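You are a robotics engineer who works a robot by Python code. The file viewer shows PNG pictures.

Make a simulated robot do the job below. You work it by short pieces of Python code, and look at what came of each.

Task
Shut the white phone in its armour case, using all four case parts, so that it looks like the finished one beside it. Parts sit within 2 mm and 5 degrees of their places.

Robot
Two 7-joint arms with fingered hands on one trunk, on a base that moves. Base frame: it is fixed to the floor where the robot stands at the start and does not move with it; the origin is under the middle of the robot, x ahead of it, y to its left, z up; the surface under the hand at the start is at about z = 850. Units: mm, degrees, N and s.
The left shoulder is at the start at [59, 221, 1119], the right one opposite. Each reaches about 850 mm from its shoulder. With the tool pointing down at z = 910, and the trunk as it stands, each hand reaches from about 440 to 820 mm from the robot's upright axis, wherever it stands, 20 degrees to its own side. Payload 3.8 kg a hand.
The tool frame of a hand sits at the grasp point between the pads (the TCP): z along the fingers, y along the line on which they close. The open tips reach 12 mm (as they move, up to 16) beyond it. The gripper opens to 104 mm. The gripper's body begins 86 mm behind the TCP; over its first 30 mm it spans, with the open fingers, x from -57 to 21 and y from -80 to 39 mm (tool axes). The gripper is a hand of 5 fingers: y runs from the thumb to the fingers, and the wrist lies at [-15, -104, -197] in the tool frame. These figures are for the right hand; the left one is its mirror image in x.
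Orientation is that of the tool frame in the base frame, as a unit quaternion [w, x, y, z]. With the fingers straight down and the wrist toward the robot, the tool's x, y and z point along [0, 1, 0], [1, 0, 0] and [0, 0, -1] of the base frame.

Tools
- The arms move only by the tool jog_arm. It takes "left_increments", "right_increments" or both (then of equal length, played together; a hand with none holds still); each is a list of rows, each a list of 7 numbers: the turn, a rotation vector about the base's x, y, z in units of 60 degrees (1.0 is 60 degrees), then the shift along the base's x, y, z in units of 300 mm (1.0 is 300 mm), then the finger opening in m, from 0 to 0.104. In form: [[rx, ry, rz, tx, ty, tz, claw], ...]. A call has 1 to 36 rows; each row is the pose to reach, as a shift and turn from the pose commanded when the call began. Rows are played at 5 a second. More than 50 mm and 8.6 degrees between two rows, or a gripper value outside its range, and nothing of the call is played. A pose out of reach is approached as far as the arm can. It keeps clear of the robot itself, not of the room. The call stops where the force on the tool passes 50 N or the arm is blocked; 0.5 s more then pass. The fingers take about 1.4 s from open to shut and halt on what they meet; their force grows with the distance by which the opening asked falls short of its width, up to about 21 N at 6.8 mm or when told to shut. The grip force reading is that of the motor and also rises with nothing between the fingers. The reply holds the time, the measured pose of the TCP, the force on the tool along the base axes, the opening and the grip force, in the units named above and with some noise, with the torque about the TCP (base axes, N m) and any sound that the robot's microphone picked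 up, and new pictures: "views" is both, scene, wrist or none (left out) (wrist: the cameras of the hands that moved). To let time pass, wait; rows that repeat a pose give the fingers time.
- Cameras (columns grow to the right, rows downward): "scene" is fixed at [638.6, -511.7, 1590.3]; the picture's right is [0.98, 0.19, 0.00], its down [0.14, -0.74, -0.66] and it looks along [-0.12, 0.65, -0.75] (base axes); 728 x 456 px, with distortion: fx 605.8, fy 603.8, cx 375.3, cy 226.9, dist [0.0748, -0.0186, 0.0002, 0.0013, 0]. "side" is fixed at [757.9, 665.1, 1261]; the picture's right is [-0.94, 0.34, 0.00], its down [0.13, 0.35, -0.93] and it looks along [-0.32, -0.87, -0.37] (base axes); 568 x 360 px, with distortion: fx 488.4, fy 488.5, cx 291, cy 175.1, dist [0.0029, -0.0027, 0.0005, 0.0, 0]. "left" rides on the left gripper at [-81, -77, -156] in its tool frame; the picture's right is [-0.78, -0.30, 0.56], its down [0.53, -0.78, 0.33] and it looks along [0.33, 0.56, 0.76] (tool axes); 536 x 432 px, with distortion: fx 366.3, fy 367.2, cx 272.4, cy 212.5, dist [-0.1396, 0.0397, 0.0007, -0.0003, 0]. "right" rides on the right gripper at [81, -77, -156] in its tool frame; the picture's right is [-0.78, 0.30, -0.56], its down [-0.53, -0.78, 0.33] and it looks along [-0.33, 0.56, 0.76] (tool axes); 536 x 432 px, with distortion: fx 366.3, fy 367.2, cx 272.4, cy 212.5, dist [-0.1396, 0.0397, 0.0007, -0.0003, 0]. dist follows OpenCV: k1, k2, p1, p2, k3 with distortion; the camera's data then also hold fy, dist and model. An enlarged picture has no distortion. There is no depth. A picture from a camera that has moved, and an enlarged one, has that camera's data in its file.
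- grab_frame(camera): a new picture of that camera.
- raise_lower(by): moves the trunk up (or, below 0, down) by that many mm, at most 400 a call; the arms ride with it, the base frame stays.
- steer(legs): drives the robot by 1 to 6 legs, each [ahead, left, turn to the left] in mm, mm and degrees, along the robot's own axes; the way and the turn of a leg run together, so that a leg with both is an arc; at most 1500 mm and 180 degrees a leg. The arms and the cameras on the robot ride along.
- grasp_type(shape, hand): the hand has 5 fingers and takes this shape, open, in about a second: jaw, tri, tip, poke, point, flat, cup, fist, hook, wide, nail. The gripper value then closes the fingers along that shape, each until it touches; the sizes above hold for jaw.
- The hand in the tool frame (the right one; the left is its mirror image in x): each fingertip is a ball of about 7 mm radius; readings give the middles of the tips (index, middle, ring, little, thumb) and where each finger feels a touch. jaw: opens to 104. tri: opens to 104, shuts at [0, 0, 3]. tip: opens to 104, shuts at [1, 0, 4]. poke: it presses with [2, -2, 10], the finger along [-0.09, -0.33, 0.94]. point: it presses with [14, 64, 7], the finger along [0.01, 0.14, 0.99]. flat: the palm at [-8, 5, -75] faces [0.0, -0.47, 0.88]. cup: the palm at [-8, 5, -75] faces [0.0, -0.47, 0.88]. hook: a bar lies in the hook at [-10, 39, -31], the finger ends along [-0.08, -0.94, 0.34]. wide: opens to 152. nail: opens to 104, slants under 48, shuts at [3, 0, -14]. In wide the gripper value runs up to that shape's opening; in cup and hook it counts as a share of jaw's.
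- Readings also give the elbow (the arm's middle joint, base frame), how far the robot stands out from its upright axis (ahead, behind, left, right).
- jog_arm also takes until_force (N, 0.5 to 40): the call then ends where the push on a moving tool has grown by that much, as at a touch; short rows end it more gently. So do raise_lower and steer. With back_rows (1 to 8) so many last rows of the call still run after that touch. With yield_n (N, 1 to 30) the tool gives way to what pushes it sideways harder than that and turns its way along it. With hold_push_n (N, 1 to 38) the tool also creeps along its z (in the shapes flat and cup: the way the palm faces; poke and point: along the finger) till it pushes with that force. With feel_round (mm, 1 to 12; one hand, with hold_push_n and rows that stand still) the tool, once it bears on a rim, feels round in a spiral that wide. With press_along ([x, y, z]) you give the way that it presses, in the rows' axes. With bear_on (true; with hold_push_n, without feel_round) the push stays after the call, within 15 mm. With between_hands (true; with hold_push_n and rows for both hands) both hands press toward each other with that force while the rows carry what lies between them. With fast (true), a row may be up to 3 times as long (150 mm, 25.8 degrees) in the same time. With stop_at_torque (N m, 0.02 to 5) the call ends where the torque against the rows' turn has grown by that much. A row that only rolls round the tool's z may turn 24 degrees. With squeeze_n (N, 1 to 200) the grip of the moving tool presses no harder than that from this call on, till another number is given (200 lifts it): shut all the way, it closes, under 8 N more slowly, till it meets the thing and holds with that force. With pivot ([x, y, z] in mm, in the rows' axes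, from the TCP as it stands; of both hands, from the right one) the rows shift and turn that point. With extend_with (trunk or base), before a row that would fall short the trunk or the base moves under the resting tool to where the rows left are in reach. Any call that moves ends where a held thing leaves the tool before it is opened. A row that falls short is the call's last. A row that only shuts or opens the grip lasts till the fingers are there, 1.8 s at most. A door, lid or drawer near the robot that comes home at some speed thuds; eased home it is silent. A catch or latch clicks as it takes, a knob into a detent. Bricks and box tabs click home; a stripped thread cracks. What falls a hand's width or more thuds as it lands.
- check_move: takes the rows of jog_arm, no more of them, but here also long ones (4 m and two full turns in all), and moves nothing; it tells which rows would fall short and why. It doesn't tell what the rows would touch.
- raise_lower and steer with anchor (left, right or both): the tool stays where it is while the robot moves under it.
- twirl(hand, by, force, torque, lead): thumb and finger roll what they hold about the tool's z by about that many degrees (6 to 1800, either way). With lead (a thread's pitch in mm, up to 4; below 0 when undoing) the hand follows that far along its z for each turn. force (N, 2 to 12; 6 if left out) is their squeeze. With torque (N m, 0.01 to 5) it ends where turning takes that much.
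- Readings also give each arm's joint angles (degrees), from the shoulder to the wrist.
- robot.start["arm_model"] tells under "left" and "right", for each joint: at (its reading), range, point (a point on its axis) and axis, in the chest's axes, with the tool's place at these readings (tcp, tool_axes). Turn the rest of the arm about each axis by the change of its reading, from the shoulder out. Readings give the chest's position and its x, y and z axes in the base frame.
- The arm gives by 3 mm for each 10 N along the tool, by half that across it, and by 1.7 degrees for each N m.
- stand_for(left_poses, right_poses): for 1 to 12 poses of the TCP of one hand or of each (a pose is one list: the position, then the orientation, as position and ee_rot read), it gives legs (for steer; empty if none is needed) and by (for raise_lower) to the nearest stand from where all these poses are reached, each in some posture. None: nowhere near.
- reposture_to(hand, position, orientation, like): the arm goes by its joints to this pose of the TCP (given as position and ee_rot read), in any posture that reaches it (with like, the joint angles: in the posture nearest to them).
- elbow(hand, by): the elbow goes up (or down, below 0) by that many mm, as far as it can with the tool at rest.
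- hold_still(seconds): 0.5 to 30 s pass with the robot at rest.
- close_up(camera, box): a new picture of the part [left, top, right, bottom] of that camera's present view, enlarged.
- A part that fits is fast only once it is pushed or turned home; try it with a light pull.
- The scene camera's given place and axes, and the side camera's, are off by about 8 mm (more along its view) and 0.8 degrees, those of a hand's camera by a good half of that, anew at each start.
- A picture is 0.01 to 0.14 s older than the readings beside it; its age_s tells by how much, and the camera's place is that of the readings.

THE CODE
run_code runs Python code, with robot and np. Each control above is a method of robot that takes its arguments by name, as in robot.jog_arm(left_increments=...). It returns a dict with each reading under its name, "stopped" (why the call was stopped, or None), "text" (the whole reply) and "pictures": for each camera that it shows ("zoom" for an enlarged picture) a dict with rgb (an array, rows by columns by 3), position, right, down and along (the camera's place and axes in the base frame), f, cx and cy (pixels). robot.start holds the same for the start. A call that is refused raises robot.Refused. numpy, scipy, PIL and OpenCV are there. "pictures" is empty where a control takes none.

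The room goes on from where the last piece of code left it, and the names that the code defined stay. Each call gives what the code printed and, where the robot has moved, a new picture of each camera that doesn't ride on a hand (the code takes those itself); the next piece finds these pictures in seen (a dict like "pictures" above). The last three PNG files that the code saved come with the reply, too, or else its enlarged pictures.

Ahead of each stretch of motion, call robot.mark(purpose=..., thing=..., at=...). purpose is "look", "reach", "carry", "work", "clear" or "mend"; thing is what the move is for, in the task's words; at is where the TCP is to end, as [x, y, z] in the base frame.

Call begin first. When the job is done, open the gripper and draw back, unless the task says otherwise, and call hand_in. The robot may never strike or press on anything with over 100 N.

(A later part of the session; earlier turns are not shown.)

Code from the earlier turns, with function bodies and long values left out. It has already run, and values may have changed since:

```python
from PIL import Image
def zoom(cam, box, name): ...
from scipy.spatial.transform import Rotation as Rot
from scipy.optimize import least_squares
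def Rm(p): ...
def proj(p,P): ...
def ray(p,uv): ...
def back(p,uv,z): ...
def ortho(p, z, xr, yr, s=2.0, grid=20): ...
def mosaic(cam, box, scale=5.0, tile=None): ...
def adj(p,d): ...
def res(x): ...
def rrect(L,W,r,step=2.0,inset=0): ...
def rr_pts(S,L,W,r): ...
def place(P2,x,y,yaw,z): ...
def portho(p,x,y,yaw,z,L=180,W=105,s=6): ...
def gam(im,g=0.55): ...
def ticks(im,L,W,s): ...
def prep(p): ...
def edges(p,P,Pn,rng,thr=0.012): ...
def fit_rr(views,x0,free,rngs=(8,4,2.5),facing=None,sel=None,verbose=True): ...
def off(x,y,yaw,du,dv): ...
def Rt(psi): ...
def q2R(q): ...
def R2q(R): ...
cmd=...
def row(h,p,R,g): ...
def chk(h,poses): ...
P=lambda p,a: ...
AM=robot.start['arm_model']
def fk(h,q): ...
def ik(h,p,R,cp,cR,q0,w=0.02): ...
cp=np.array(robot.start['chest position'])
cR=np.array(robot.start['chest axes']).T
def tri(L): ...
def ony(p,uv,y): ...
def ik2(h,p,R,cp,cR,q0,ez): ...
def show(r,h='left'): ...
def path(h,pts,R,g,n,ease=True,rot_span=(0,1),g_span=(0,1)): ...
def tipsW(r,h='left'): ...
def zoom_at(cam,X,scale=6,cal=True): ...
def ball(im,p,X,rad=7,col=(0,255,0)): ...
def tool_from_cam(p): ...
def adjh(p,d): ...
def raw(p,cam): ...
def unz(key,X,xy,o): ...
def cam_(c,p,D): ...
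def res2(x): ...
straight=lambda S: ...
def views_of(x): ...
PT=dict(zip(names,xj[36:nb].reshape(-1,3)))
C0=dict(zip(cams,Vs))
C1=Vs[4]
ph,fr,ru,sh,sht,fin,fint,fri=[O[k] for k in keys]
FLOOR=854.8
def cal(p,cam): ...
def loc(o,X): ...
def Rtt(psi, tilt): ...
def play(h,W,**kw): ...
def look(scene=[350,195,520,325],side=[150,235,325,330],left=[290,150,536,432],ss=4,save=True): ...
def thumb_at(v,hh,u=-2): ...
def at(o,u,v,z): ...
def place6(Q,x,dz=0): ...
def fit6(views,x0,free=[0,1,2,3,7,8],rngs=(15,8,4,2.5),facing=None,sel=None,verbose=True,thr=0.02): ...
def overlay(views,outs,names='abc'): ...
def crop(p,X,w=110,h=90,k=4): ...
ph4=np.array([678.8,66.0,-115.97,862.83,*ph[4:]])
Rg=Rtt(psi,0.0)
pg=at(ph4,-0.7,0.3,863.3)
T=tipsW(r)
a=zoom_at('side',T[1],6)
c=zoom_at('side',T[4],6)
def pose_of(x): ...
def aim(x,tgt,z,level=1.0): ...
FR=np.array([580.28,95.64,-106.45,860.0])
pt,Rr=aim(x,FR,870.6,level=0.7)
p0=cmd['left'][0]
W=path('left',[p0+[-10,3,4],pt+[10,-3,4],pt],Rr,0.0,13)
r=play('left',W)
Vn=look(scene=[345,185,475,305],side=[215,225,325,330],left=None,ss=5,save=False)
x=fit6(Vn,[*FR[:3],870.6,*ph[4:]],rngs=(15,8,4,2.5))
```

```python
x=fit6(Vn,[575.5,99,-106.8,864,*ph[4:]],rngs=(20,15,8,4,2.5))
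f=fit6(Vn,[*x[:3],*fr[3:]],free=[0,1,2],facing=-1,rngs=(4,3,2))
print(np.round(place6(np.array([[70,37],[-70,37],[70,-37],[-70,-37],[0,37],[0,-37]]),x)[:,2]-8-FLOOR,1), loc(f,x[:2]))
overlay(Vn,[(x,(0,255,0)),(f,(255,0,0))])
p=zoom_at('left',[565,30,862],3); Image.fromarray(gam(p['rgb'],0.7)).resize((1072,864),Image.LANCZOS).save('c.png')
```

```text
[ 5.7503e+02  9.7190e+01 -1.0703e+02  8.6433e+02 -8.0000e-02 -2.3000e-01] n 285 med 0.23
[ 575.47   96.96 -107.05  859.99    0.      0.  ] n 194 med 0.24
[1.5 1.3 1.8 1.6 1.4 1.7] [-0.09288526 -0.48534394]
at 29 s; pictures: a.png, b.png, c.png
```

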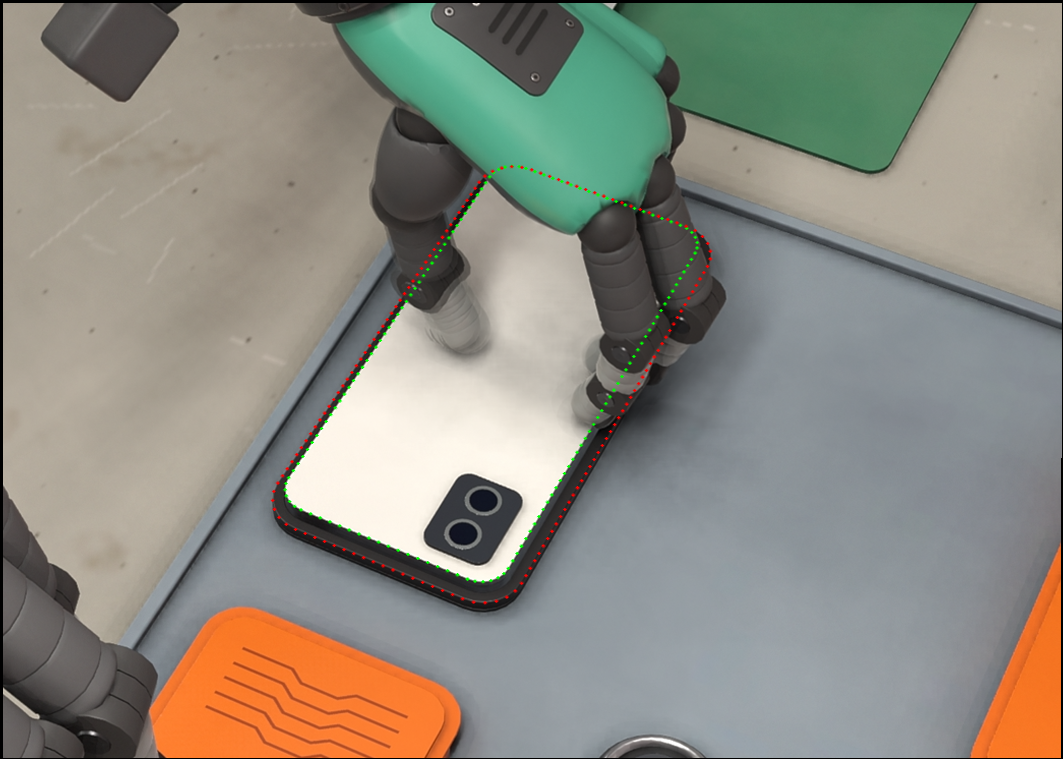

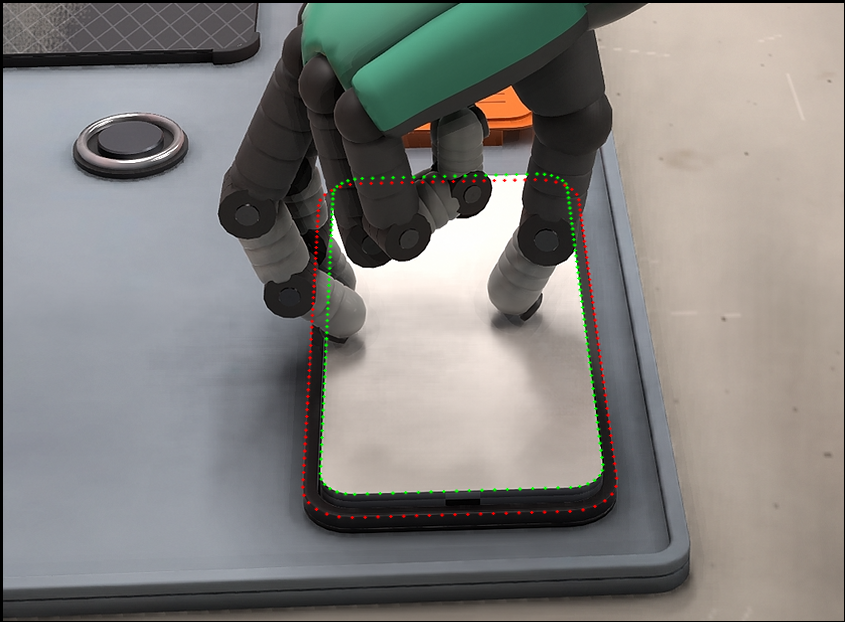

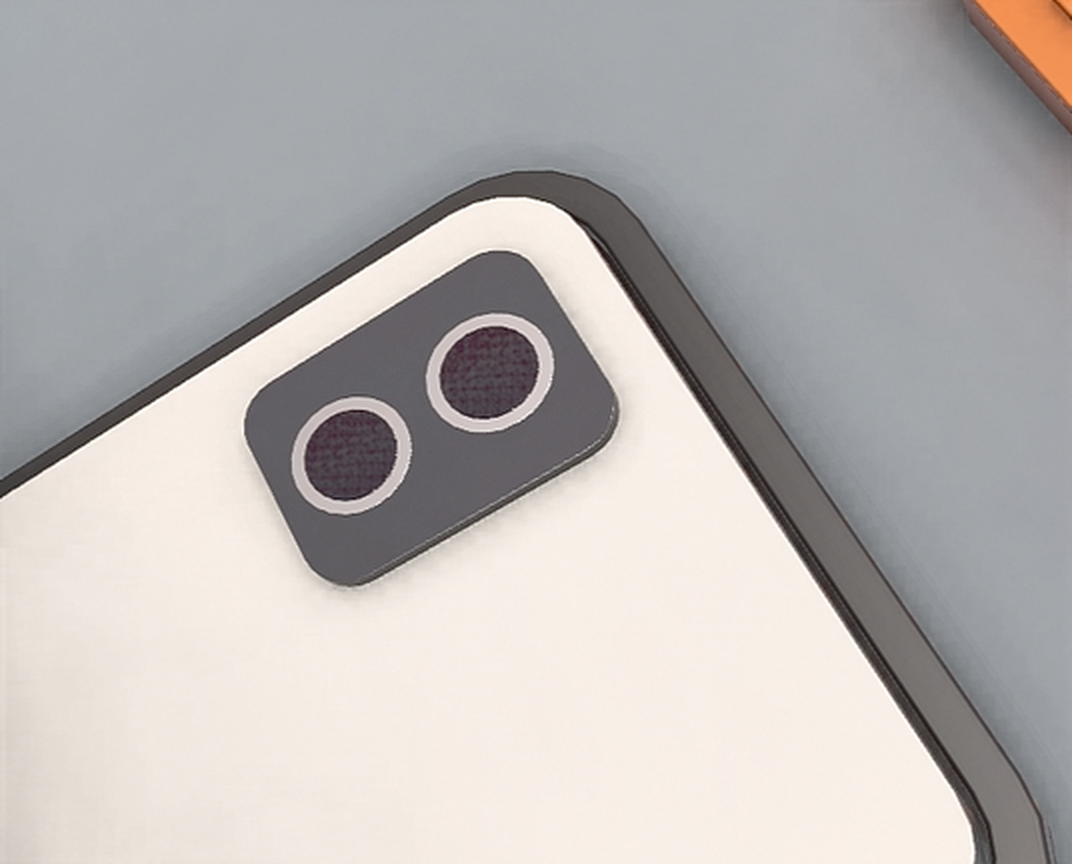

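```python
PH=x.copy(); FR=f.copy()
robot.mark(purpose='work',thing='white phone, pressed home in the frame',at=[575.3,97,874])
Rp=Rtt(-17,0.8)
W=[(np.array([581,95.7,878]),cmd['left'][1],0.046),(np.array([577,96.5,879.5]),Rp,0.046),(np.array([575.3,97,878]),Rp,0.046)]+[(np.array([575.3,97,z]),Rp,0.046) for z in (876,874,872,870,868,866)]
r=play('left',W,until_force=15,squeeze_n=200)
Vn=look(scene=[345,185,475,305],side=[215,225,325,330],left=None,ss=5,save=False)
x=fit6(Vn,PH,rngs=(8,4,2.5))
f=fit6(Vn,FR,free=[0,1,2],facing=-1,rngs=(4,3,2))
```

```text
t 31.8 stop stopped in row 9 (left hand): the force on the tool changed by as much as was asked; the commanded pose now lies on the row's line, as far along as the tool got pos [575.0, 97.1, 877.4] yaw -16.67 zaxis [ 0.8  -0.12] F [0.7, -0.2, 1.5] T [-0.01, 0.08, 0.02] w 45.9 gf 0.0
   tips [[-9.3, 29.7, 4.5], [8.3, 30.1, 4.2], [25.4, -7.0, -57.1], [36.1, -8.7, -60.5], [0.4, -31.2, 2.9]] elbow [256.7, 355.7, 947.4] q [54.1, 30.7, -41.0, 104.5, 35.4, -82.5, 28.4] chest [19.8, 0.3, 1126.0]
    ["left joints allow a turn about the tool's z of: [140.0, -60.0]", "stopped in row 9 (left hand): the force on the tool changed by as much as was asked; the commanded pose now lies on the row's line, as far along as the tool got", 'left_touch: [None, None, None, None, [-4.3, -35.3, 11.8]]', "left joints allow a turn about the tool's z of: [140.0, -60.0]"]
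[ 5.7517e+02  9.7300e+01 -1.0706e+02  8.6431e+02  1.0000e-02 -2.0000e-01] n 285 med 0.23
[ 575.59   97.04 -107.04  859.99    0.      0.  ] n 176 med 0.25
at 32 s; pictures: scene, side, 262_zoom.png, 263_zoom.png, 264_zoom.png
```

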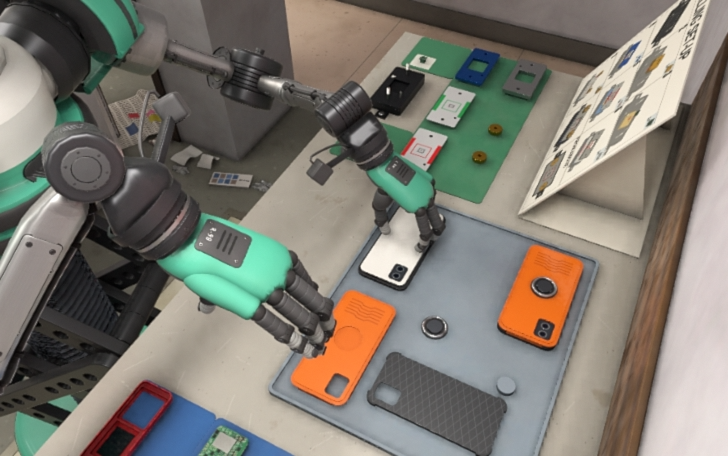

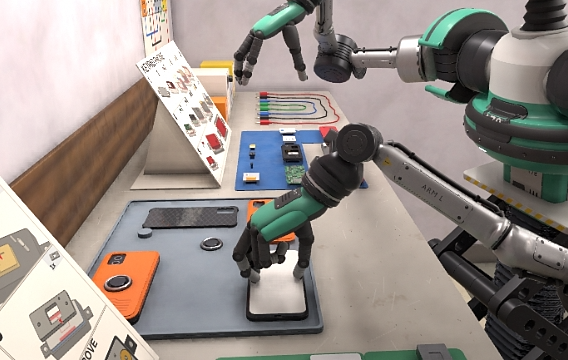

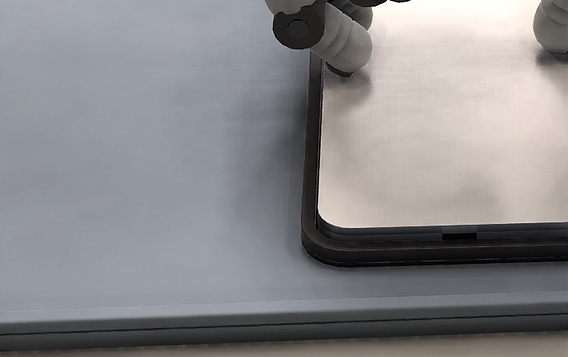

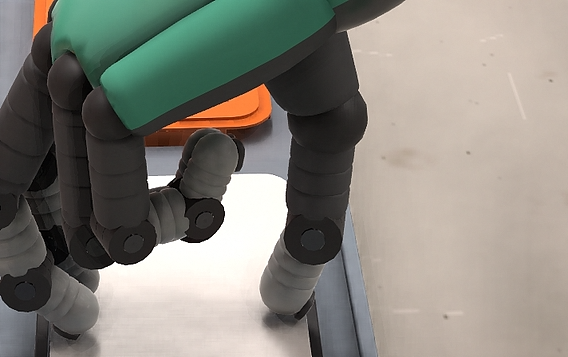

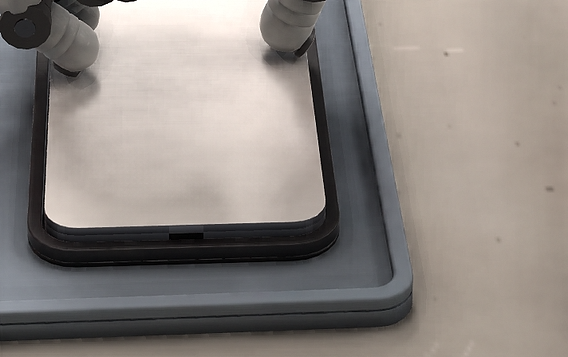

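```python
PH=x.copy(); FR=f.copy()
def simpath(q,poses,c,R_,n=8,start=None):
    out=[]; p0,a0=start
    for p,a in poses:
        for i in range(1,n+1):
            pp=np.array(p0)+(np.array(p)-np.array(p0))*i/n; aa=a0+(a-a0)*i/n
            q,e,ea,J=ik('left',pp,Rt(aa),c,R_,q)
        print('   ',p,a,np.round(q),round(e,1),round(ea,1),'elbow',np.round(J[3])); p0,a0=p,a
    return q
print('check of the model on the last moves:')
simpath(np.array(AM['left']['at']),[((682,63,900),-23.9),((682,63,867),-23.9),((575,97,877),-16.7)],cp,cR,start=((573,175,1120),0))
q=np.array(r['left_joint angles']); Rz=Rot.from_euler('z',-16,degrees=True).as_matrix(); b=np.array([35,-80,0])
q=simpath(q,[((575,97,930),-16.7)],cp,cR,start=((575,97,877),-16.7))
s0=Rz@np.array([575,93,930])+b
q=simpath(q,[((655,-156,900),-106.5),((655,-156,866),-106.5),((575,97,885),-17),((523,-96,900),-16.5),((523,-96,866),-16.5),((575,97,885),-17),((641,-46,866),-17)],Rz@cp+b,Rz@cR,start=(s0,-32.7))
```

```text
check of the model on the last moves:
    (682, 63, 900) -23.9 [ 70.  13. -40.  69.  38. -75.   8.] 0.0 0.0 elbow [319. 270. 994.]
    (682, 63, 867) -23.9 [ 67.  14. -41.  68.  38. -72.   8.] 0.0 0.0 elbow [312. 271. 981.]
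    (575, 97, 877) -16.7 [ 52.  28. -38. 104.  33. -85.  26.] 0.0 0.0 elbow [255. 340. 937.]
    (575, 97, 930) -16.7 [ 60.  29. -39. 104.  39. -90.  28.] 0.0 0.0 elbow [277. 346. 968.]
    (655, -156, 900) -106.5 [ 74.  17. -38.  56.  78. -93. -64.] 0.0 0.0 elbow [ 428.  110. 1019.]
    (655, -156, 866) -106.5 [ 72.  17. -38.  55.  77. -90. -67.] 0.0 0.0 elbow [ 423.  110. 1006.]
    (575, 97, 885) -17 [ 11.  55.   6. 127.  47. -82.  26.] 0.0 0.0 elbow [249. 339. 954.]
    (523, -96, 900) -16.5 [  41.   31.  -33.  129.   23. -104.   45.] 0.0 0.0 elbow [339. 206. 912.]
    (523, -96, 866) -16.5 [ 37.  33. -35. 128.  20. -99.  46.] 0.0 0.0 elbow [324. 217. 904.]
    (575, 97, 885) -17 [ 11.  54.   6. 127.  47. -82.  26.] 0.0 0.0 elbow [249. 338. 953.]
    (641, -46, 866) -17 [ 42.  34. -26. 108.  28. -87.  30.] 0.0 0.0 elbow [345. 219. 923.]
at 32 s; pictures: none, as the robot has not moved
```

```python
robot.mark(purpose='clear',thing='white phone',at=[575,97,935])
r=play('left',path('left',[(575,97,935)],Rt(-17),0.09,4))
robot.mark(purpose='reach',thing='black rubber back',at=[655,-156,866])
r=robot.elbow(hand='left',by=70); show(r)
r=robot.grasp_type(shape='tip',hand='left'); show(r)
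r=robot.steer(legs=[[46,-78,-16]]); show(r); print(r['text'])
```

```text
t 33.1 stop None pos [573.8, 96.5, 934.9] yaw -17.31 zaxis [ 0.46 -0.23] F [0.4, -0.1, 0.6] T [-0.01, -0.05, -0.03] w 90.8 gf 0.1
   tips [[-8.9, 50.7, 4.2], [8.3, 51.9, 3.9], [25.4, -7.0, -57.1], [36.1, -8.7, -60.5], [0.9, -53.3, 3.2]] elbow [276.1, 348.3, 969.9] q [60.0, 29.2, -38.6, 105.1, 39.5, -89.8, 27.7] chest [20.1, 0.3, 1126.1]
    ["left joints allow a turn about the tool's z of: [130.0, -50.0]", "left joints allow a turn about the tool's z of: [130.0, -50.0]"]
t 34.1 stop None pos [574.5, 96.2, 934.5] yaw -17.31 zaxis [ 0.3  -0.21] F [0.5, -0.1, -0.8] T [0.01, 0.02, 0.04] w 91.5 gf 0.1
   tips [[-8.2, 51.9, 3.9], [8.3, 51.9, 3.9], [25.4, -7.0, -57.1], [36.1, -8.7, -60.5], [-0.1, -54.3, 2.4]] elbow [282.9, 389.1, 1034.3] q [76.2, 40.5, -59.7, 104.9, 52.2, -78.5, 38.7] chest [19.9, 0.3, 1126.5]
t 35.0 stop None pos [572.7, 97.0, 933.9] yaw -17.31 zaxis [ 0.3  -0.21] F [-0.1, 0.6, 0.3] T [0.0, -0.01, 0.02] w 100.6 gf 0.0
   tips [[-0.8, 56.4, 2.8], [8.4, -4.0, -42.2], [25.4, -7.0, -57.1], [36.1, -8.7, -60.5], [-1.1, -59.3, 2.0]] elbow [281.4, 393.1, 1036.6] q [76.0, 40.7, -59.5, 105.0, 52.2, -78.4, 38.6] chest [20.1, 0.4, 1126.4]
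t 36.9 stop None pos [612.2, -153.7, 936.1] yaw -33.54 zaxis [ 0.42 -0.3 ] F [0.9, -0.5, 0.5] T [0.0, -0.02, -0.02] w 95.2 gf 0.1
   tips [[-0.2, 54.9, 4.1], [9.0, -4.4, -47.0], [25.4, -7.0, -57.1], [36.1, -8.7, -60.5], [0.3, -60.3, 1.3]] elbow [414.9, 220.3, 1032.5] q [74.7, 42.5, -58.7, 103.3, 53.8, -75.8, 36.1] chest [37.3, -105.6, 1127.6]
clock: 36.9
left_position: [612.2, -153.7, 936.1]
left_ee_rot: [0.004, 0.881, 0.473, 0.002]
left_ft_force: [0.9, -0.5, 0.5]
left_ft_torque: [0.0, -0.02, -0.02]
left_grip_width: 95.2
left_grasp_force: 0.1
left_shape: tip
left_fingertips: [[-0.2, 54.9, 4.1], [9.0, -4.4, -47.0], [25.4, -7.0, -57.1], [36.1, -8.7, -60.5], [0.3, -60.3, 1.3]]
left_joint angles: [74.7, 42.5, -58.7, 103.3, 53.8, -75.8, 36.1]
left_elbow: [414.9, 220.3, 1032.5]
right_position: [431.5, -422.2, 1095.3]
right_ee_rot: [0.002, 0.8, 0.599, 0.0]
right_ft_force: [-0.4, -0.2, 0.1]
right_ft_torque: [0.0, 0.0, 0.0]
right_grip_width: 103.8
right_grasp_force: 0.1
right_shape: jaw
right_fingertips: [[5.5, 58.1, 3.5], [-11.9, 58.4, 4.4], [-28.0, 58.9, -0.6], [-43.1, 56.7, -19.1], [-0.5, -59.0, 2.0]]
right_joint angles: [85.5, 50.3, -41.8, 118.7, -115.5, 108.3, -129.8]
right_elbow: [162.7, -572.7, 1090.2]
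trunk travel left (down, up): [-200.0, 256.0]
robot x, y, heading: [36.8, -84.3, -16.5]
stands out: [636.0, 378.0, 458.0, 532.0]
chest position: [37.3, -105.6, 1127.6]
chest axes: [[0.9475, -0.2761, -0.1611], [0.2826, 0.9591, 0.0183], [0.1494, -0.0629, 0.9868]]
at 37 s; pictures: scene, side
```

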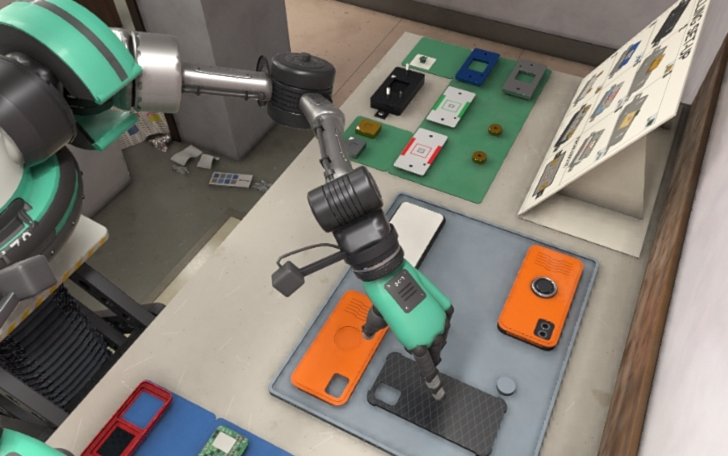

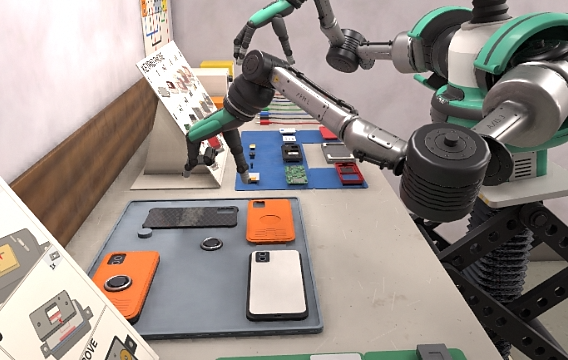

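```python
cmd['left']=[np.array(r['left_position']),q2R(r['left_ee_rot']),0.100]
RU=np.array([*ru,0,0]); psi=RU[2]+90-360
W=path('left',[at(RU,-1.5,0,925),at(RU,-1.5,0,880)],Rt(psi),0.089,14,rot_span=(0,0.97),g_span=(0,0.01))
print(robot.check_move(left_increments=[row('left',*w) for w in W])['text'])
r=play('left',W)
T=tipsW(r); print(np.round(np.c_[loc(RU,T[[0,4]]),T[[0,4],2]-FLOOR],1))
Vn=look(scene=[355,330,530,456],side=[130,160,255,245],left=[200,100,536,432],ss=4.5,save=False)
st=lambda S:(S[:,2]==0)&(np.abs(S[:,1])<0.85)
xa=fit6(Vn[:2],RU,free=[0,1,2],sel=st,rngs=(4,2.5)); xb=fit6(Vn[2:],RU,free=[0,1,2],sel=st,rngs=(10,6,4,2.5))
for v in Vn:
    for Y in T[[0,4]]: ball(v['rgb'],v,Y,col=(255,0,255))
overlay(Vn,[(RU,(0,255,0))])
```

```text
every row is in reach
left fingertips at the last pose, as now bent (base frame): [[642.0, -208.0, 876.0], [668.0, -154.0, 926.0], [684.0, -155.0, 935.0], [695.0, -157.0, 940.0], [675.0, -97.0, 878.0]]
t 42.9 stop None pos [657.7, -156.1, 880.1] yaw -106.68 zaxis [-0.13 -0.1 ] F [0.2, 0.2, 0.1] T [-0.06, 0.02, 0.03] w 90.0 gf 0.0
   tips [[0.3, 52.6, 3.1], [9.0, -4.4, -47.0], [24.9, -6.6, -54.7], [36.2, -8.4, -61.6], [0.1, -52.6, 3.0]] elbow [435.1, 124.5, 1037.4] q [79.3, 23.0, -53.9, 49.8, 93.9, -85.1, -70.7] chest [35.9, -106.7, 1128.1]
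    ["left joints allow a turn about the tool's z of: [20.0, -200.0]", "left joints allow a turn about the tool's z of: [20.0, -200.0]"]
[[ -2.4  51.7  22.3]
 [ -2.6 -53.5  22.2]]
[ 655.27 -156.24  163.52  860.28    0.      0.  ] n 251 med 0.25
[ 657.18 -158.59  163.44  860.28    0.      0.  ] n 106 med 0.02
at 43 s; pictures: scene, side, a.png, b.png, c.png
```

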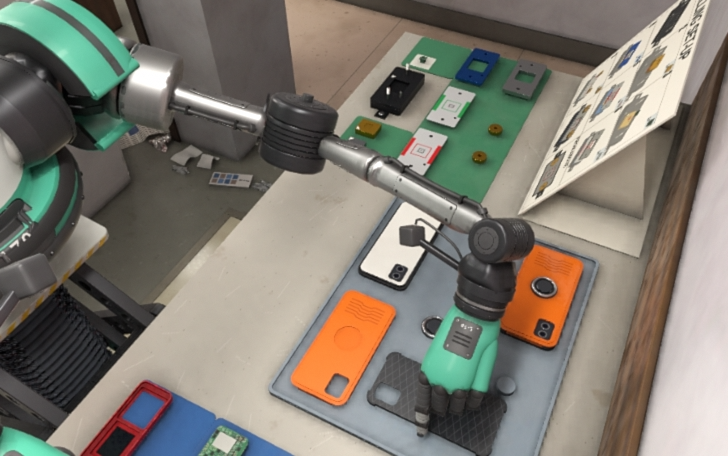

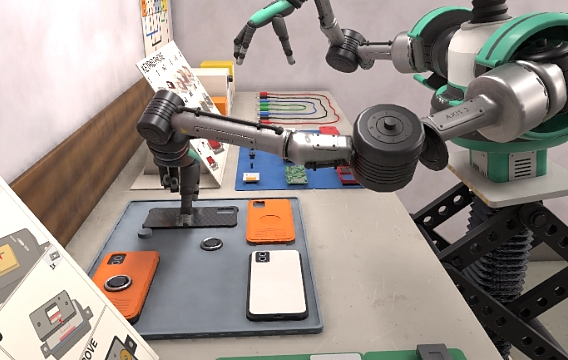

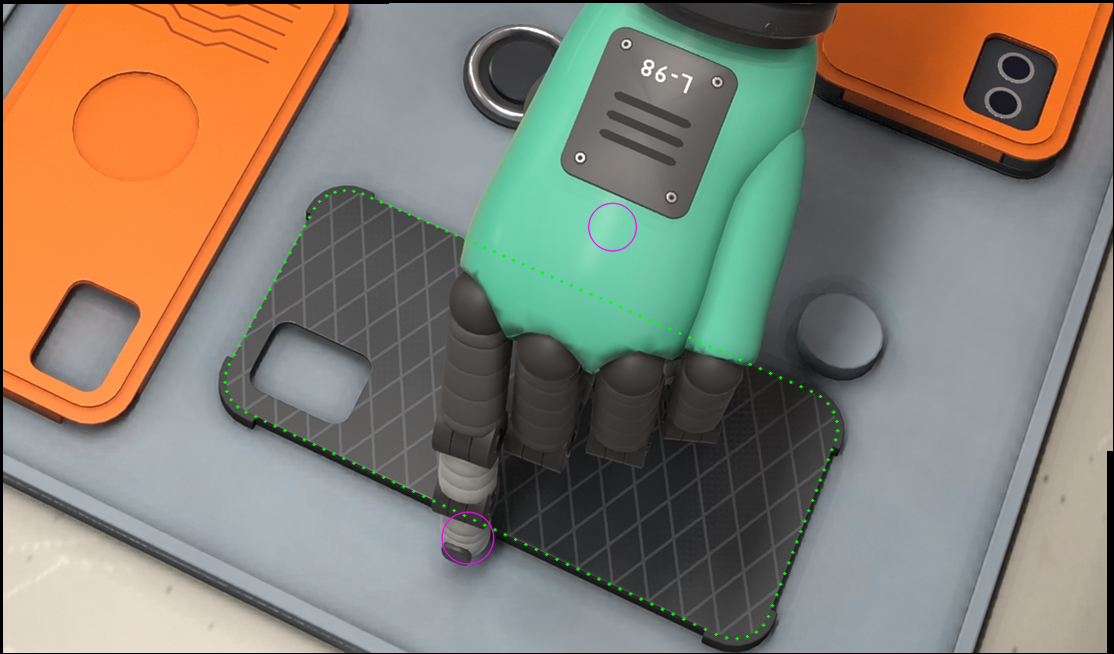

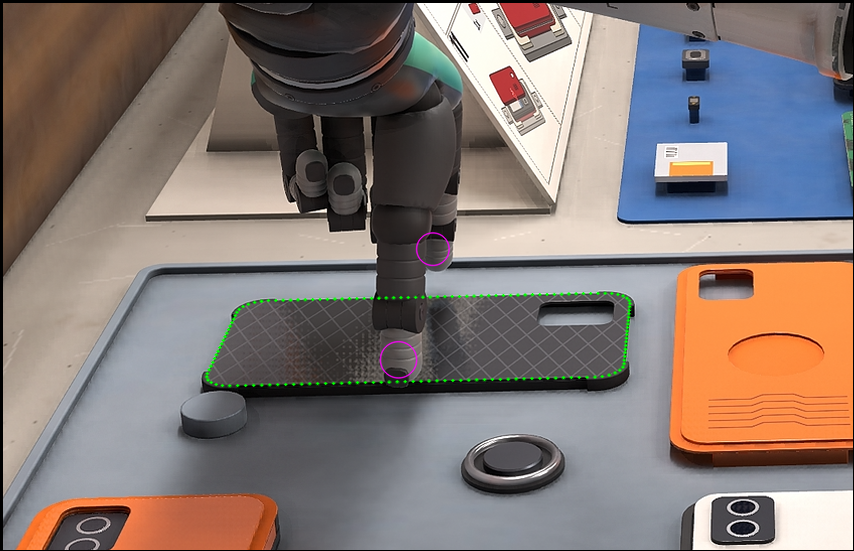

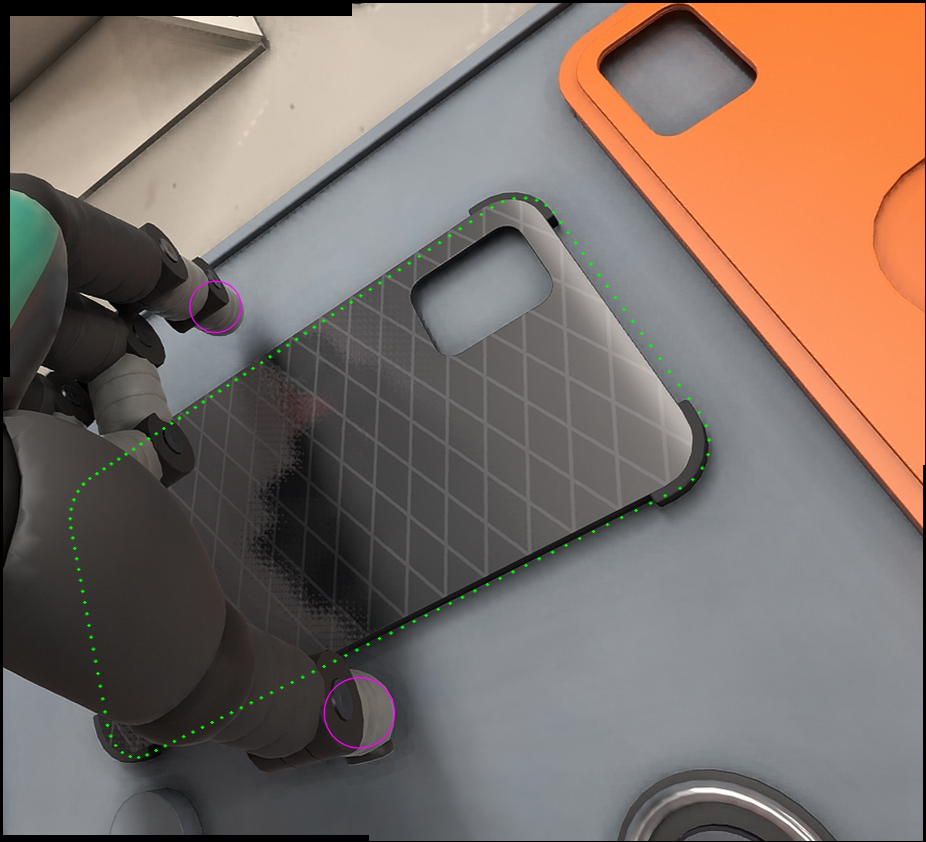

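```python
RUa=RU.copy(); RUa[:2]=[656.6,-157.9]
pg=at(RUa,-1.2,0,863.2)
W=[(pg+[-0.3,0.3,dz],Rt(psi+0.1),0.089) for dz in (14,10,6,3,1,0,0)]
r=play('left',W)
T=tipsW(r); print(np.round(np.c_[loc(RUa,T[[0,4]]),T[[0,4],2]-FLOOR],1))
if r['left_ft_force'][2]<8:
    r=play('left',[(cmd['left'][0],cmd['left'][1],0.0)]*3,squeeze_n=4)
    T=tipsW(r); print(np.round(np.c_[loc(RUa,T[[0,4]]),T[[0,4],2]-FLOOR],1))
a=zoom_at('left',T[0],6); c=zoom_at('left',T[4],5)
Image.fromarray(np.hstack([gam(a['rgb'],.7),gam(c['rgb'],.7)])).save('a.png')
```

```text
t 44.8 stop None pos [657.5, -156.0, 864.7] yaw -106.68 zaxis [-0.02 -0.11] F [-0.3, -0.9, 4.6] T [0.14, -0.08, 0.05] w 85.3 gf 0.0
   tips [[-0.1, 52.2, 3.4], [9.0, -4.4, -47.0], [24.9, -6.6, -54.7], [36.2, -8.4, -61.6], [0.5, -53.3, 2.9]] elbow [435.9, 121.7, 1034.5] q [78.3, 22.2, -54.0, 48.3, 93.3, -83.9, -72.2] chest [36.2, -106.8, 1128.2]
    ["left joints allow a turn about the tool's z of: [20.0, -190.0]", 'left_touch: [[-2.0, 55.5, 9.9], None, None, None, [-1.9, -58.5, 9.3]]', "left joints allow a turn about the tool's z of: [20.0, -190.0]"]
[[ -0.   50.1   6.6]
 [ -1.  -55.4   6.9]]
t 45.9 stop None pos [657.8, -157.0, 864.3] yaw -106.68 zaxis [-0.15 -0.21] F [-0.7, 0.5, 6.4] T [0.07, -0.02, -0.01] w 73.2 gf 0.0
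   tips [[1.1, 44.0, 2.1], [9.0, -4.4, -47.0], [24.9, -6.6, -54.7], [36.2, -8.4, -61.6], [0.5, -48.1, 3.6]] elbow [435.9, 121.7, 1034.5] q [78.3, 22.2, -53.9, 48.3, 93.4, -84.0, -72.2] chest [36.0, -106.6, 1128.2]
    ["left joints allow a turn about the tool's z of: [20.0, -190.0]", 'left_mean force: [-0.25, -0.14, 5.16]', 'left_touch: [[-0.9, 47.2, 9.6], None, None, None, [-2.9, -53.8, 10.2]]', "left joints allow a turn about the tool's z of: [20.0, -190.0]"]
[[ -1.8  42.8   7.6]
 [ -1.6 -49.3   5.7]]
at 46 s; pictures: scene, side, a.png
```

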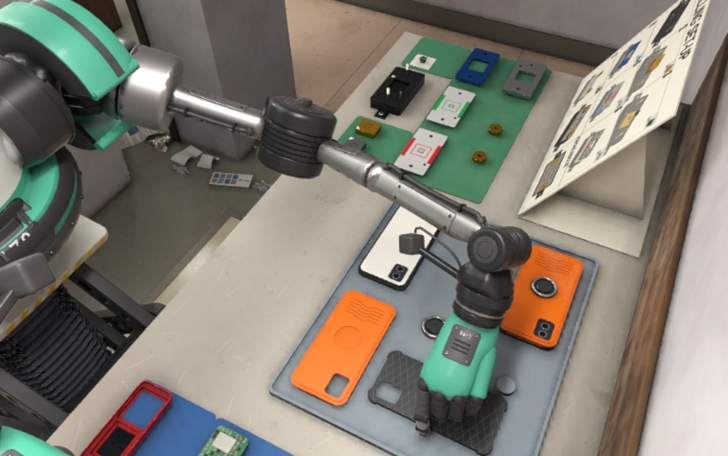

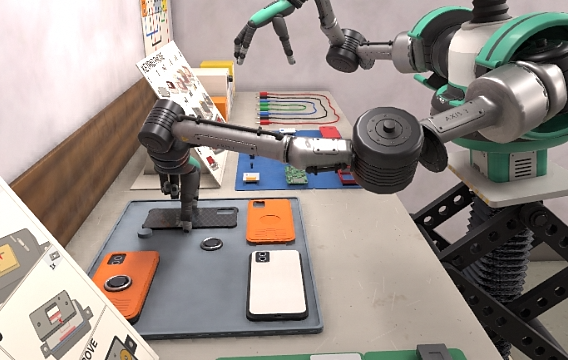

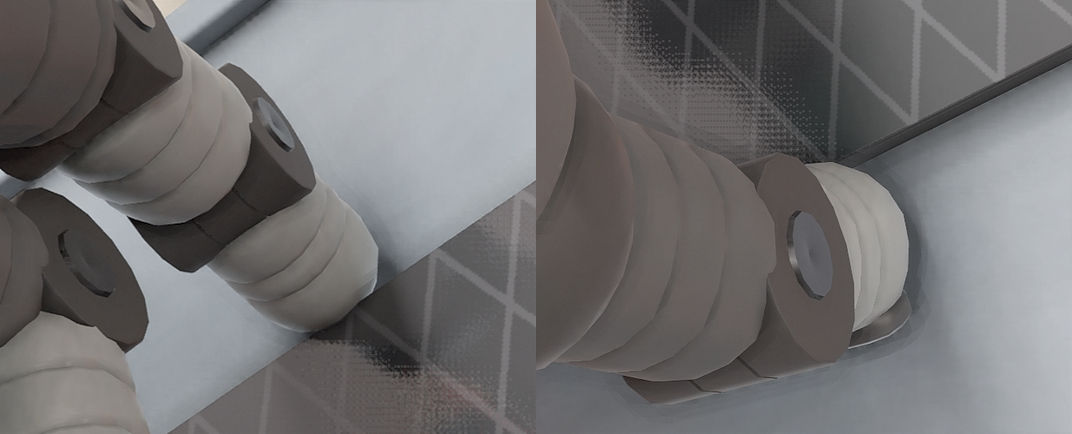

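```python
robot.mark(purpose='carry',thing='black rubber back onto the phone',at=[575.2,97.3,872])
p0,R0=cmd['left'][0].copy(),cmd['left'][1]
r=play('left',[(p0+[0,0,0.8],R0,0.0)]*2)
if r['left_grasp_force']>1.5:
    r=play('left',[(p0+[0,0,dz],R0,0.0) for dz in (1.5,2.5,4.5,7.5,10,11)],squeeze_n=3)
Vn=look(scene=[355,330,530,456],side=[130,160,255,245],left=[200,100,536,432],ss=4.5,save=False)
x=fit6(Vn[:2],RU+[0,0,0,r['left_position'][2]-865,0,0,0,0,0],sel=st,rngs=(12,8,4,2.5))
overlay(Vn,[(x,(0,255,0))])
```

```text
t 46.8 stop None pos [658.2, -157.2, 864.8] yaw -106.68 zaxis [-0.05 -0.34] F [-0.3, 0.3, 5.9] T [0.0, -0.01, 0.02] w 74.0 gf 4.0
   tips [[-0.1, 41.8, 4.4], [9.4, -3.6, -52.3], [24.6, -7.5, -60.3], [35.7, -6.4, -66.2], [0.2, -46.4, 3.2]] elbow [435.9, 121.7, 1034.5] q [78.4, 22.2, -53.9, 48.3, 93.5, -84.0, -72.2] chest [36.3, -106.7, 1128.2]
    ["left joints allow a turn about the tool's z of: [20.0, -190.0]", 'left_touch: [[-1.9, 40.7, 8.2], None, None, None, [-0.6, -45.9, 7.8]]', "left joints allow a turn about the tool's z of: [20.0, -190.0]"]
t 48.6 stop stopped in row 6 (left hand): the held thing left the tool; the commanded pose is now the measured one pos [657.1, -154.8, 871.8] yaw -106.55 zaxis [-0.13 -0.1 ] F [-0.7, -0.9, 1.1] T [-0.01, -0.02, 0.0] w 47.1 gf 2.8
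   tips [[0.8, 27.7, 4.0], [8.7, -2.9, -54.0], [24.8, -6.7, -61.0], [35.7, -6.4, -66.2], [0.0, -33.0, 3.5]] elbow [435.8, 125.1, 1036.3] q [79.5, 23.3, -55.8, 49.5, 95.3, -83.9, -71.2] chest [37.5, -106.4, 1127.0]
    ["left joints allow a turn about the tool's z of: [20.0, -190.0]", 'stopped in row 6 (left hand): the held thing left the tool; the commanded pose is now the measured one', 'left_touch: [[-3.2, 29.7, 12.4], None, None, None, None]', "left joints allow a turn about the tool's z of: [20.0, -190.0]"]
[ 656.96 -155.2   164.48  862.6    -2.74   -2.37] n 195 med 0.3
at 49 s; pictures: scene, side, a.png, b.png, c.png
```

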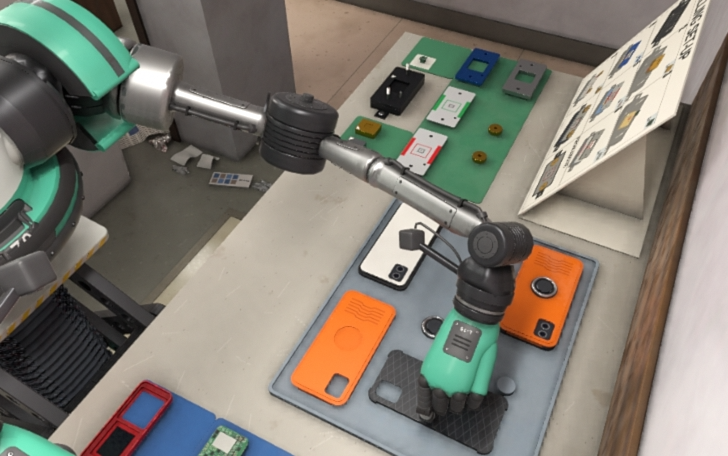

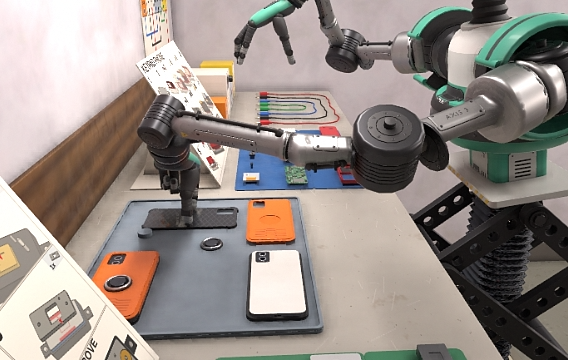

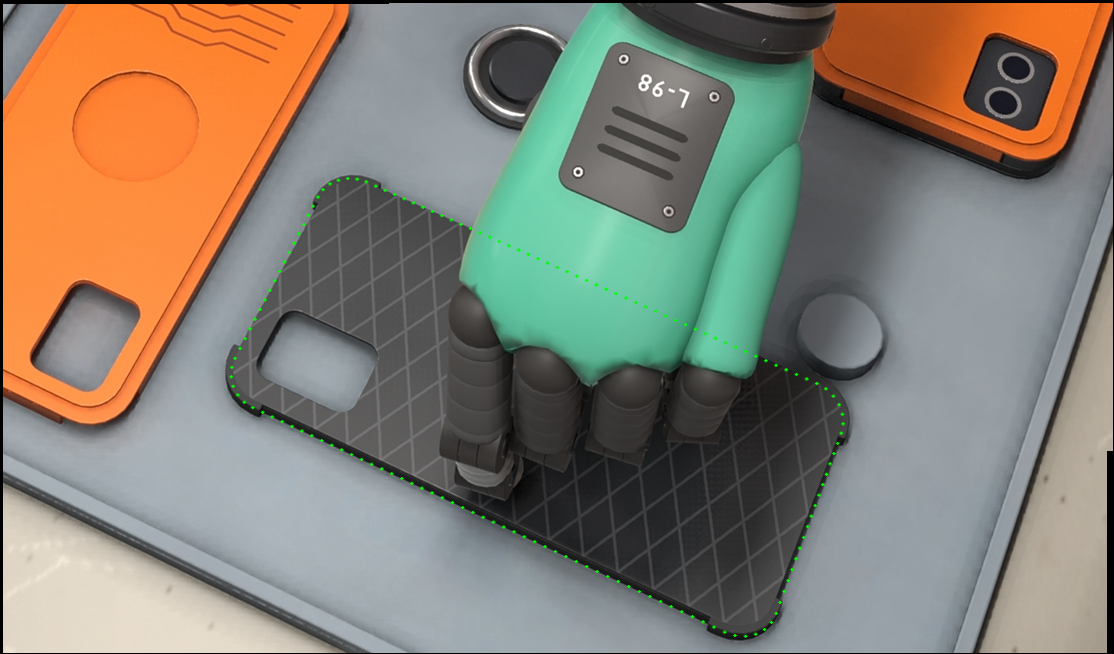

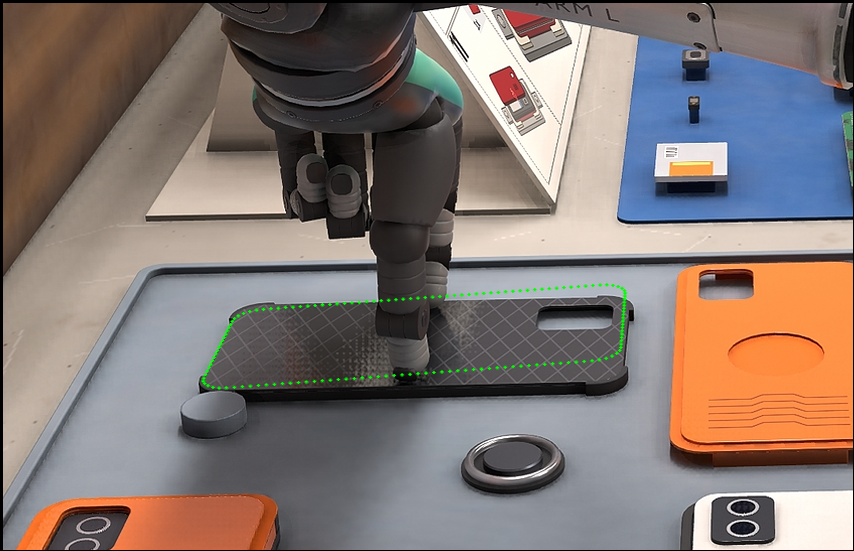

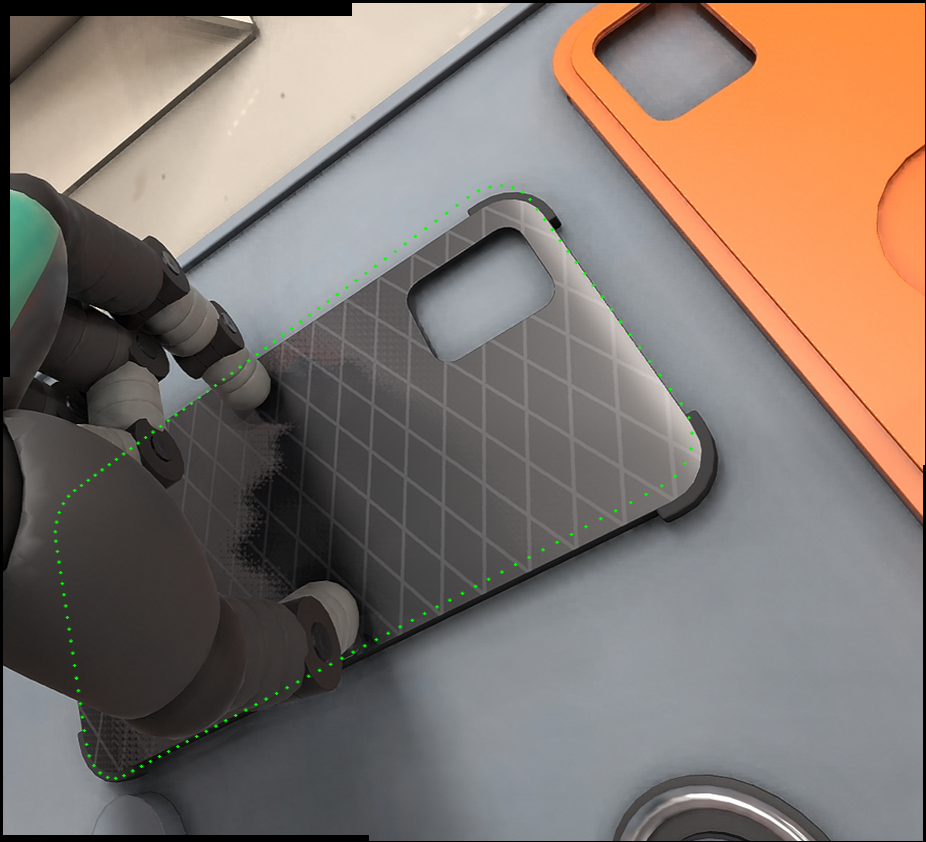

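```python
RU=fit6(Vn[:2],RU+[1,3,0,0,0,0,0,0,0],free=[0,1,2],sel=st,rngs=(10,6,4,2.5))
xb=fit6(Vn[2:],RU+[2,-2.3,0,0,0,0,0,0,0],free=[0,1,2],sel=st,rngs=(10,6,4,2.5))
def fitc(views,x0,free=[0,1,3,4],rngs=(6,4,2.5),facing=None,verbose=True,thr=0.015):
    x=np.array(x0,float); a=np.linspace(0,2*np.pi,72,endpoint=False); N=np.c_[np.cos(a),np.sin(a),0*a]
    pts=lambda x,e=0:np.array([x[0],x[1],x[3]])+N*(x[4]+e)
    for rng in rngs:
        E=[]
        for p in views:
            e,n,ok=edges(p,pts(x),pts(x,1),rng,thr)
            if facing is not None: ok&=((np.array(p['position'])-pts(x))*N).sum(1)*facing>0
            E.append((p,e,n,ok))
        def r_(v):
            y=x.copy(); y[free]=v
            return np.concatenate([((proj(p,pts(y)[ok])-e[ok])*n[ok]).sum(1) for p,e,n,ok in E])
        s=least_squares(r_,x[free],loss='cauchy',f_scale=0.7); x[free]=s.x
    if verbose: print('circle',np.round(x[[0,1,3,4]],2),len(s.fun),round(np.median(np.abs(s.fun)),2))
    return x
V4=[C0['scene'],C0['side'],C0['right'],C1]
PK=fitc(V4,[742.2,-119.4,0,862.2,12])
RGb=fitc(V4,[640.9,-46.4,0,856.8,19],facing=-1); HUB=fitc(V4,[640.9,-46.4,0,860.3,10.8])
REC=fitc([C0['scene'],C0['right']],[525.5,-88.5,0,863,19.5],free=[0,1,4])
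print('puck in rubber frame',loc(RU,PK[:2]),'ring',loc(RU,HUB[:2]),'shell edge',loc(RU,at(sh,0,41.3,0)),'rec in shell',loc(sh,REC[:2]),'fin hub',loc(fin,PT['fhub']))
```

```text
[ 655.98 -154.54  163.37  860.28    0.      0.  ] n 201 med 0.26
[ 657.21 -155.    163.32  860.28    0.      0.  ] n 120 med 0.43
circle [ 742.24 -119.39  862.45   11.72] 281 0.25
circle [641.37 -46.14 857.12  18.97] 121 0.2
circle [641.16 -46.21 859.81  10.81] 260 0.4
circle [525.69 -88.8  863.    19.56] 144 0.25
puck in rubber frame [-72.59925298 -58.36613904] ring [ 45.19095101 -99.5559123 ] shell edge [102.26968217 -17.88850635] rec in shell [-7.95088871 -0.06012126] fin hub [-8.20057939 -0.34166363]
at 49 s; pictures: none, as the robot has not moved
```

```python
RUa=RU.copy(); RUa[:2]+=[1.2,-1.2]; psi=RU[2]+90-360
pg=at(RUa,-7,0,863.9); Rg=Rt(psi)
robot.mark(purpose='mend',thing='black rubber back, one end onto the puck to get a lower grip',at=[float(v) for v in pg])
p0=cmd['left'][0]
W=[(p0+[0,0,2.5],Rg,0.086),(pg+[-1,0.3,11],Rg,0.086),(pg+[0,0,10],Rg,0.086),(pg+[0,0,8],Rg,0.086),(pg+[0,0,5],Rg,0.086),(pg+[0,0,2],Rg,0.086),(pg+[0,0,0.5],Rg,0.086),(pg,Rg,0.086)]
r=play('left',W,squeeze_n=200)
T=tipsW(r); print(np.round(np.c_[loc(RUa,T[[0,4]]),T[[0,4],2]-FLOOR],1))
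r=play('left',[(pg,Rg,0.0)]*5,squeeze_n=1.3)
T=tipsW(r); print(np.round(np.c_[loc(RUa,T[[0,4]]),T[[0,4],2]-FLOOR],1))
a=zoom_at('left',T[0],6); c=zoom_at('left',T[4],5)
Image.fromarray(np.hstack([gam(a['rgb'],.7),gam(c['rgb'],.7)])).save('a.png')
```

```text
t 50.7 stop None pos [666.1, -158.2, 865.7] yaw -106.44 zaxis [ 0.1  -0.13] F [0.1, 0.3, 2.3] T [0.03, 0.03, 0.02] w 84.0 gf 4.1
   tips [[0.0, 45.2, 5.4], [9.4, -3.9, -50.3], [24.9, -7.4, -58.2], [36.1, -8.2, -63.4], [-0.1, -46.5, 4.2]] elbow [436.6, 111.4, 1040.2] q [80.5, 20.7, -55.8, 44.1, 94.8, -83.8, -74.0] chest [37.2, -106.4, 1127.1]
    ["left joints allow a turn about the tool's z of: [20.0, -190.0]", 'left_touch: [[-1.8, 46.7, 9.7], None, None, None, [-1.6, -46.8, 10.6]]', "left joints allow a turn about the tool's z of: [20.0, -190.0]"]
[[ -9.4  45.    5.6]
 [ -9.  -46.7   6.6]]
t 51.9 stop None pos [666.1, -158.0, 865.5] yaw -106.55 zaxis [ 0.27 -0.5 ] F [0.8, 1.3, 4.2] T [-0.15, 0.1, -0.04] w 81.8 gf 1.0
   tips [[0.0, 45.2, 5.4], [9.4, -3.9, -50.8], [24.9, -7.4, -58.2], [35.8, -7.9, -65.8], [-0.3, -47.3, 3.0]] elbow [436.0, 113.9, 1042.0] q [80.3, 20.8, -55.6, 44.3, 94.9, -83.7, -74.1] chest [37.1, -106.2, 1127.0]
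    ["left joints allow a turn about the tool's z of: [20.0, -190.0]", 'left_mean force: [0.11, 1.23, 4.37]', 'left_touch: [[-2.1, 48.1, 11.8], None, None, None, [-0.9, -46.8, 8.9]]', "left joints allow a turn about the tool's z of: [20.0, -190.0]"]
[[ -9.3  44.9   5.6]
 [ -8.9 -47.7   7.4]]
at 52 s; pictures: scene, side, a.png
```

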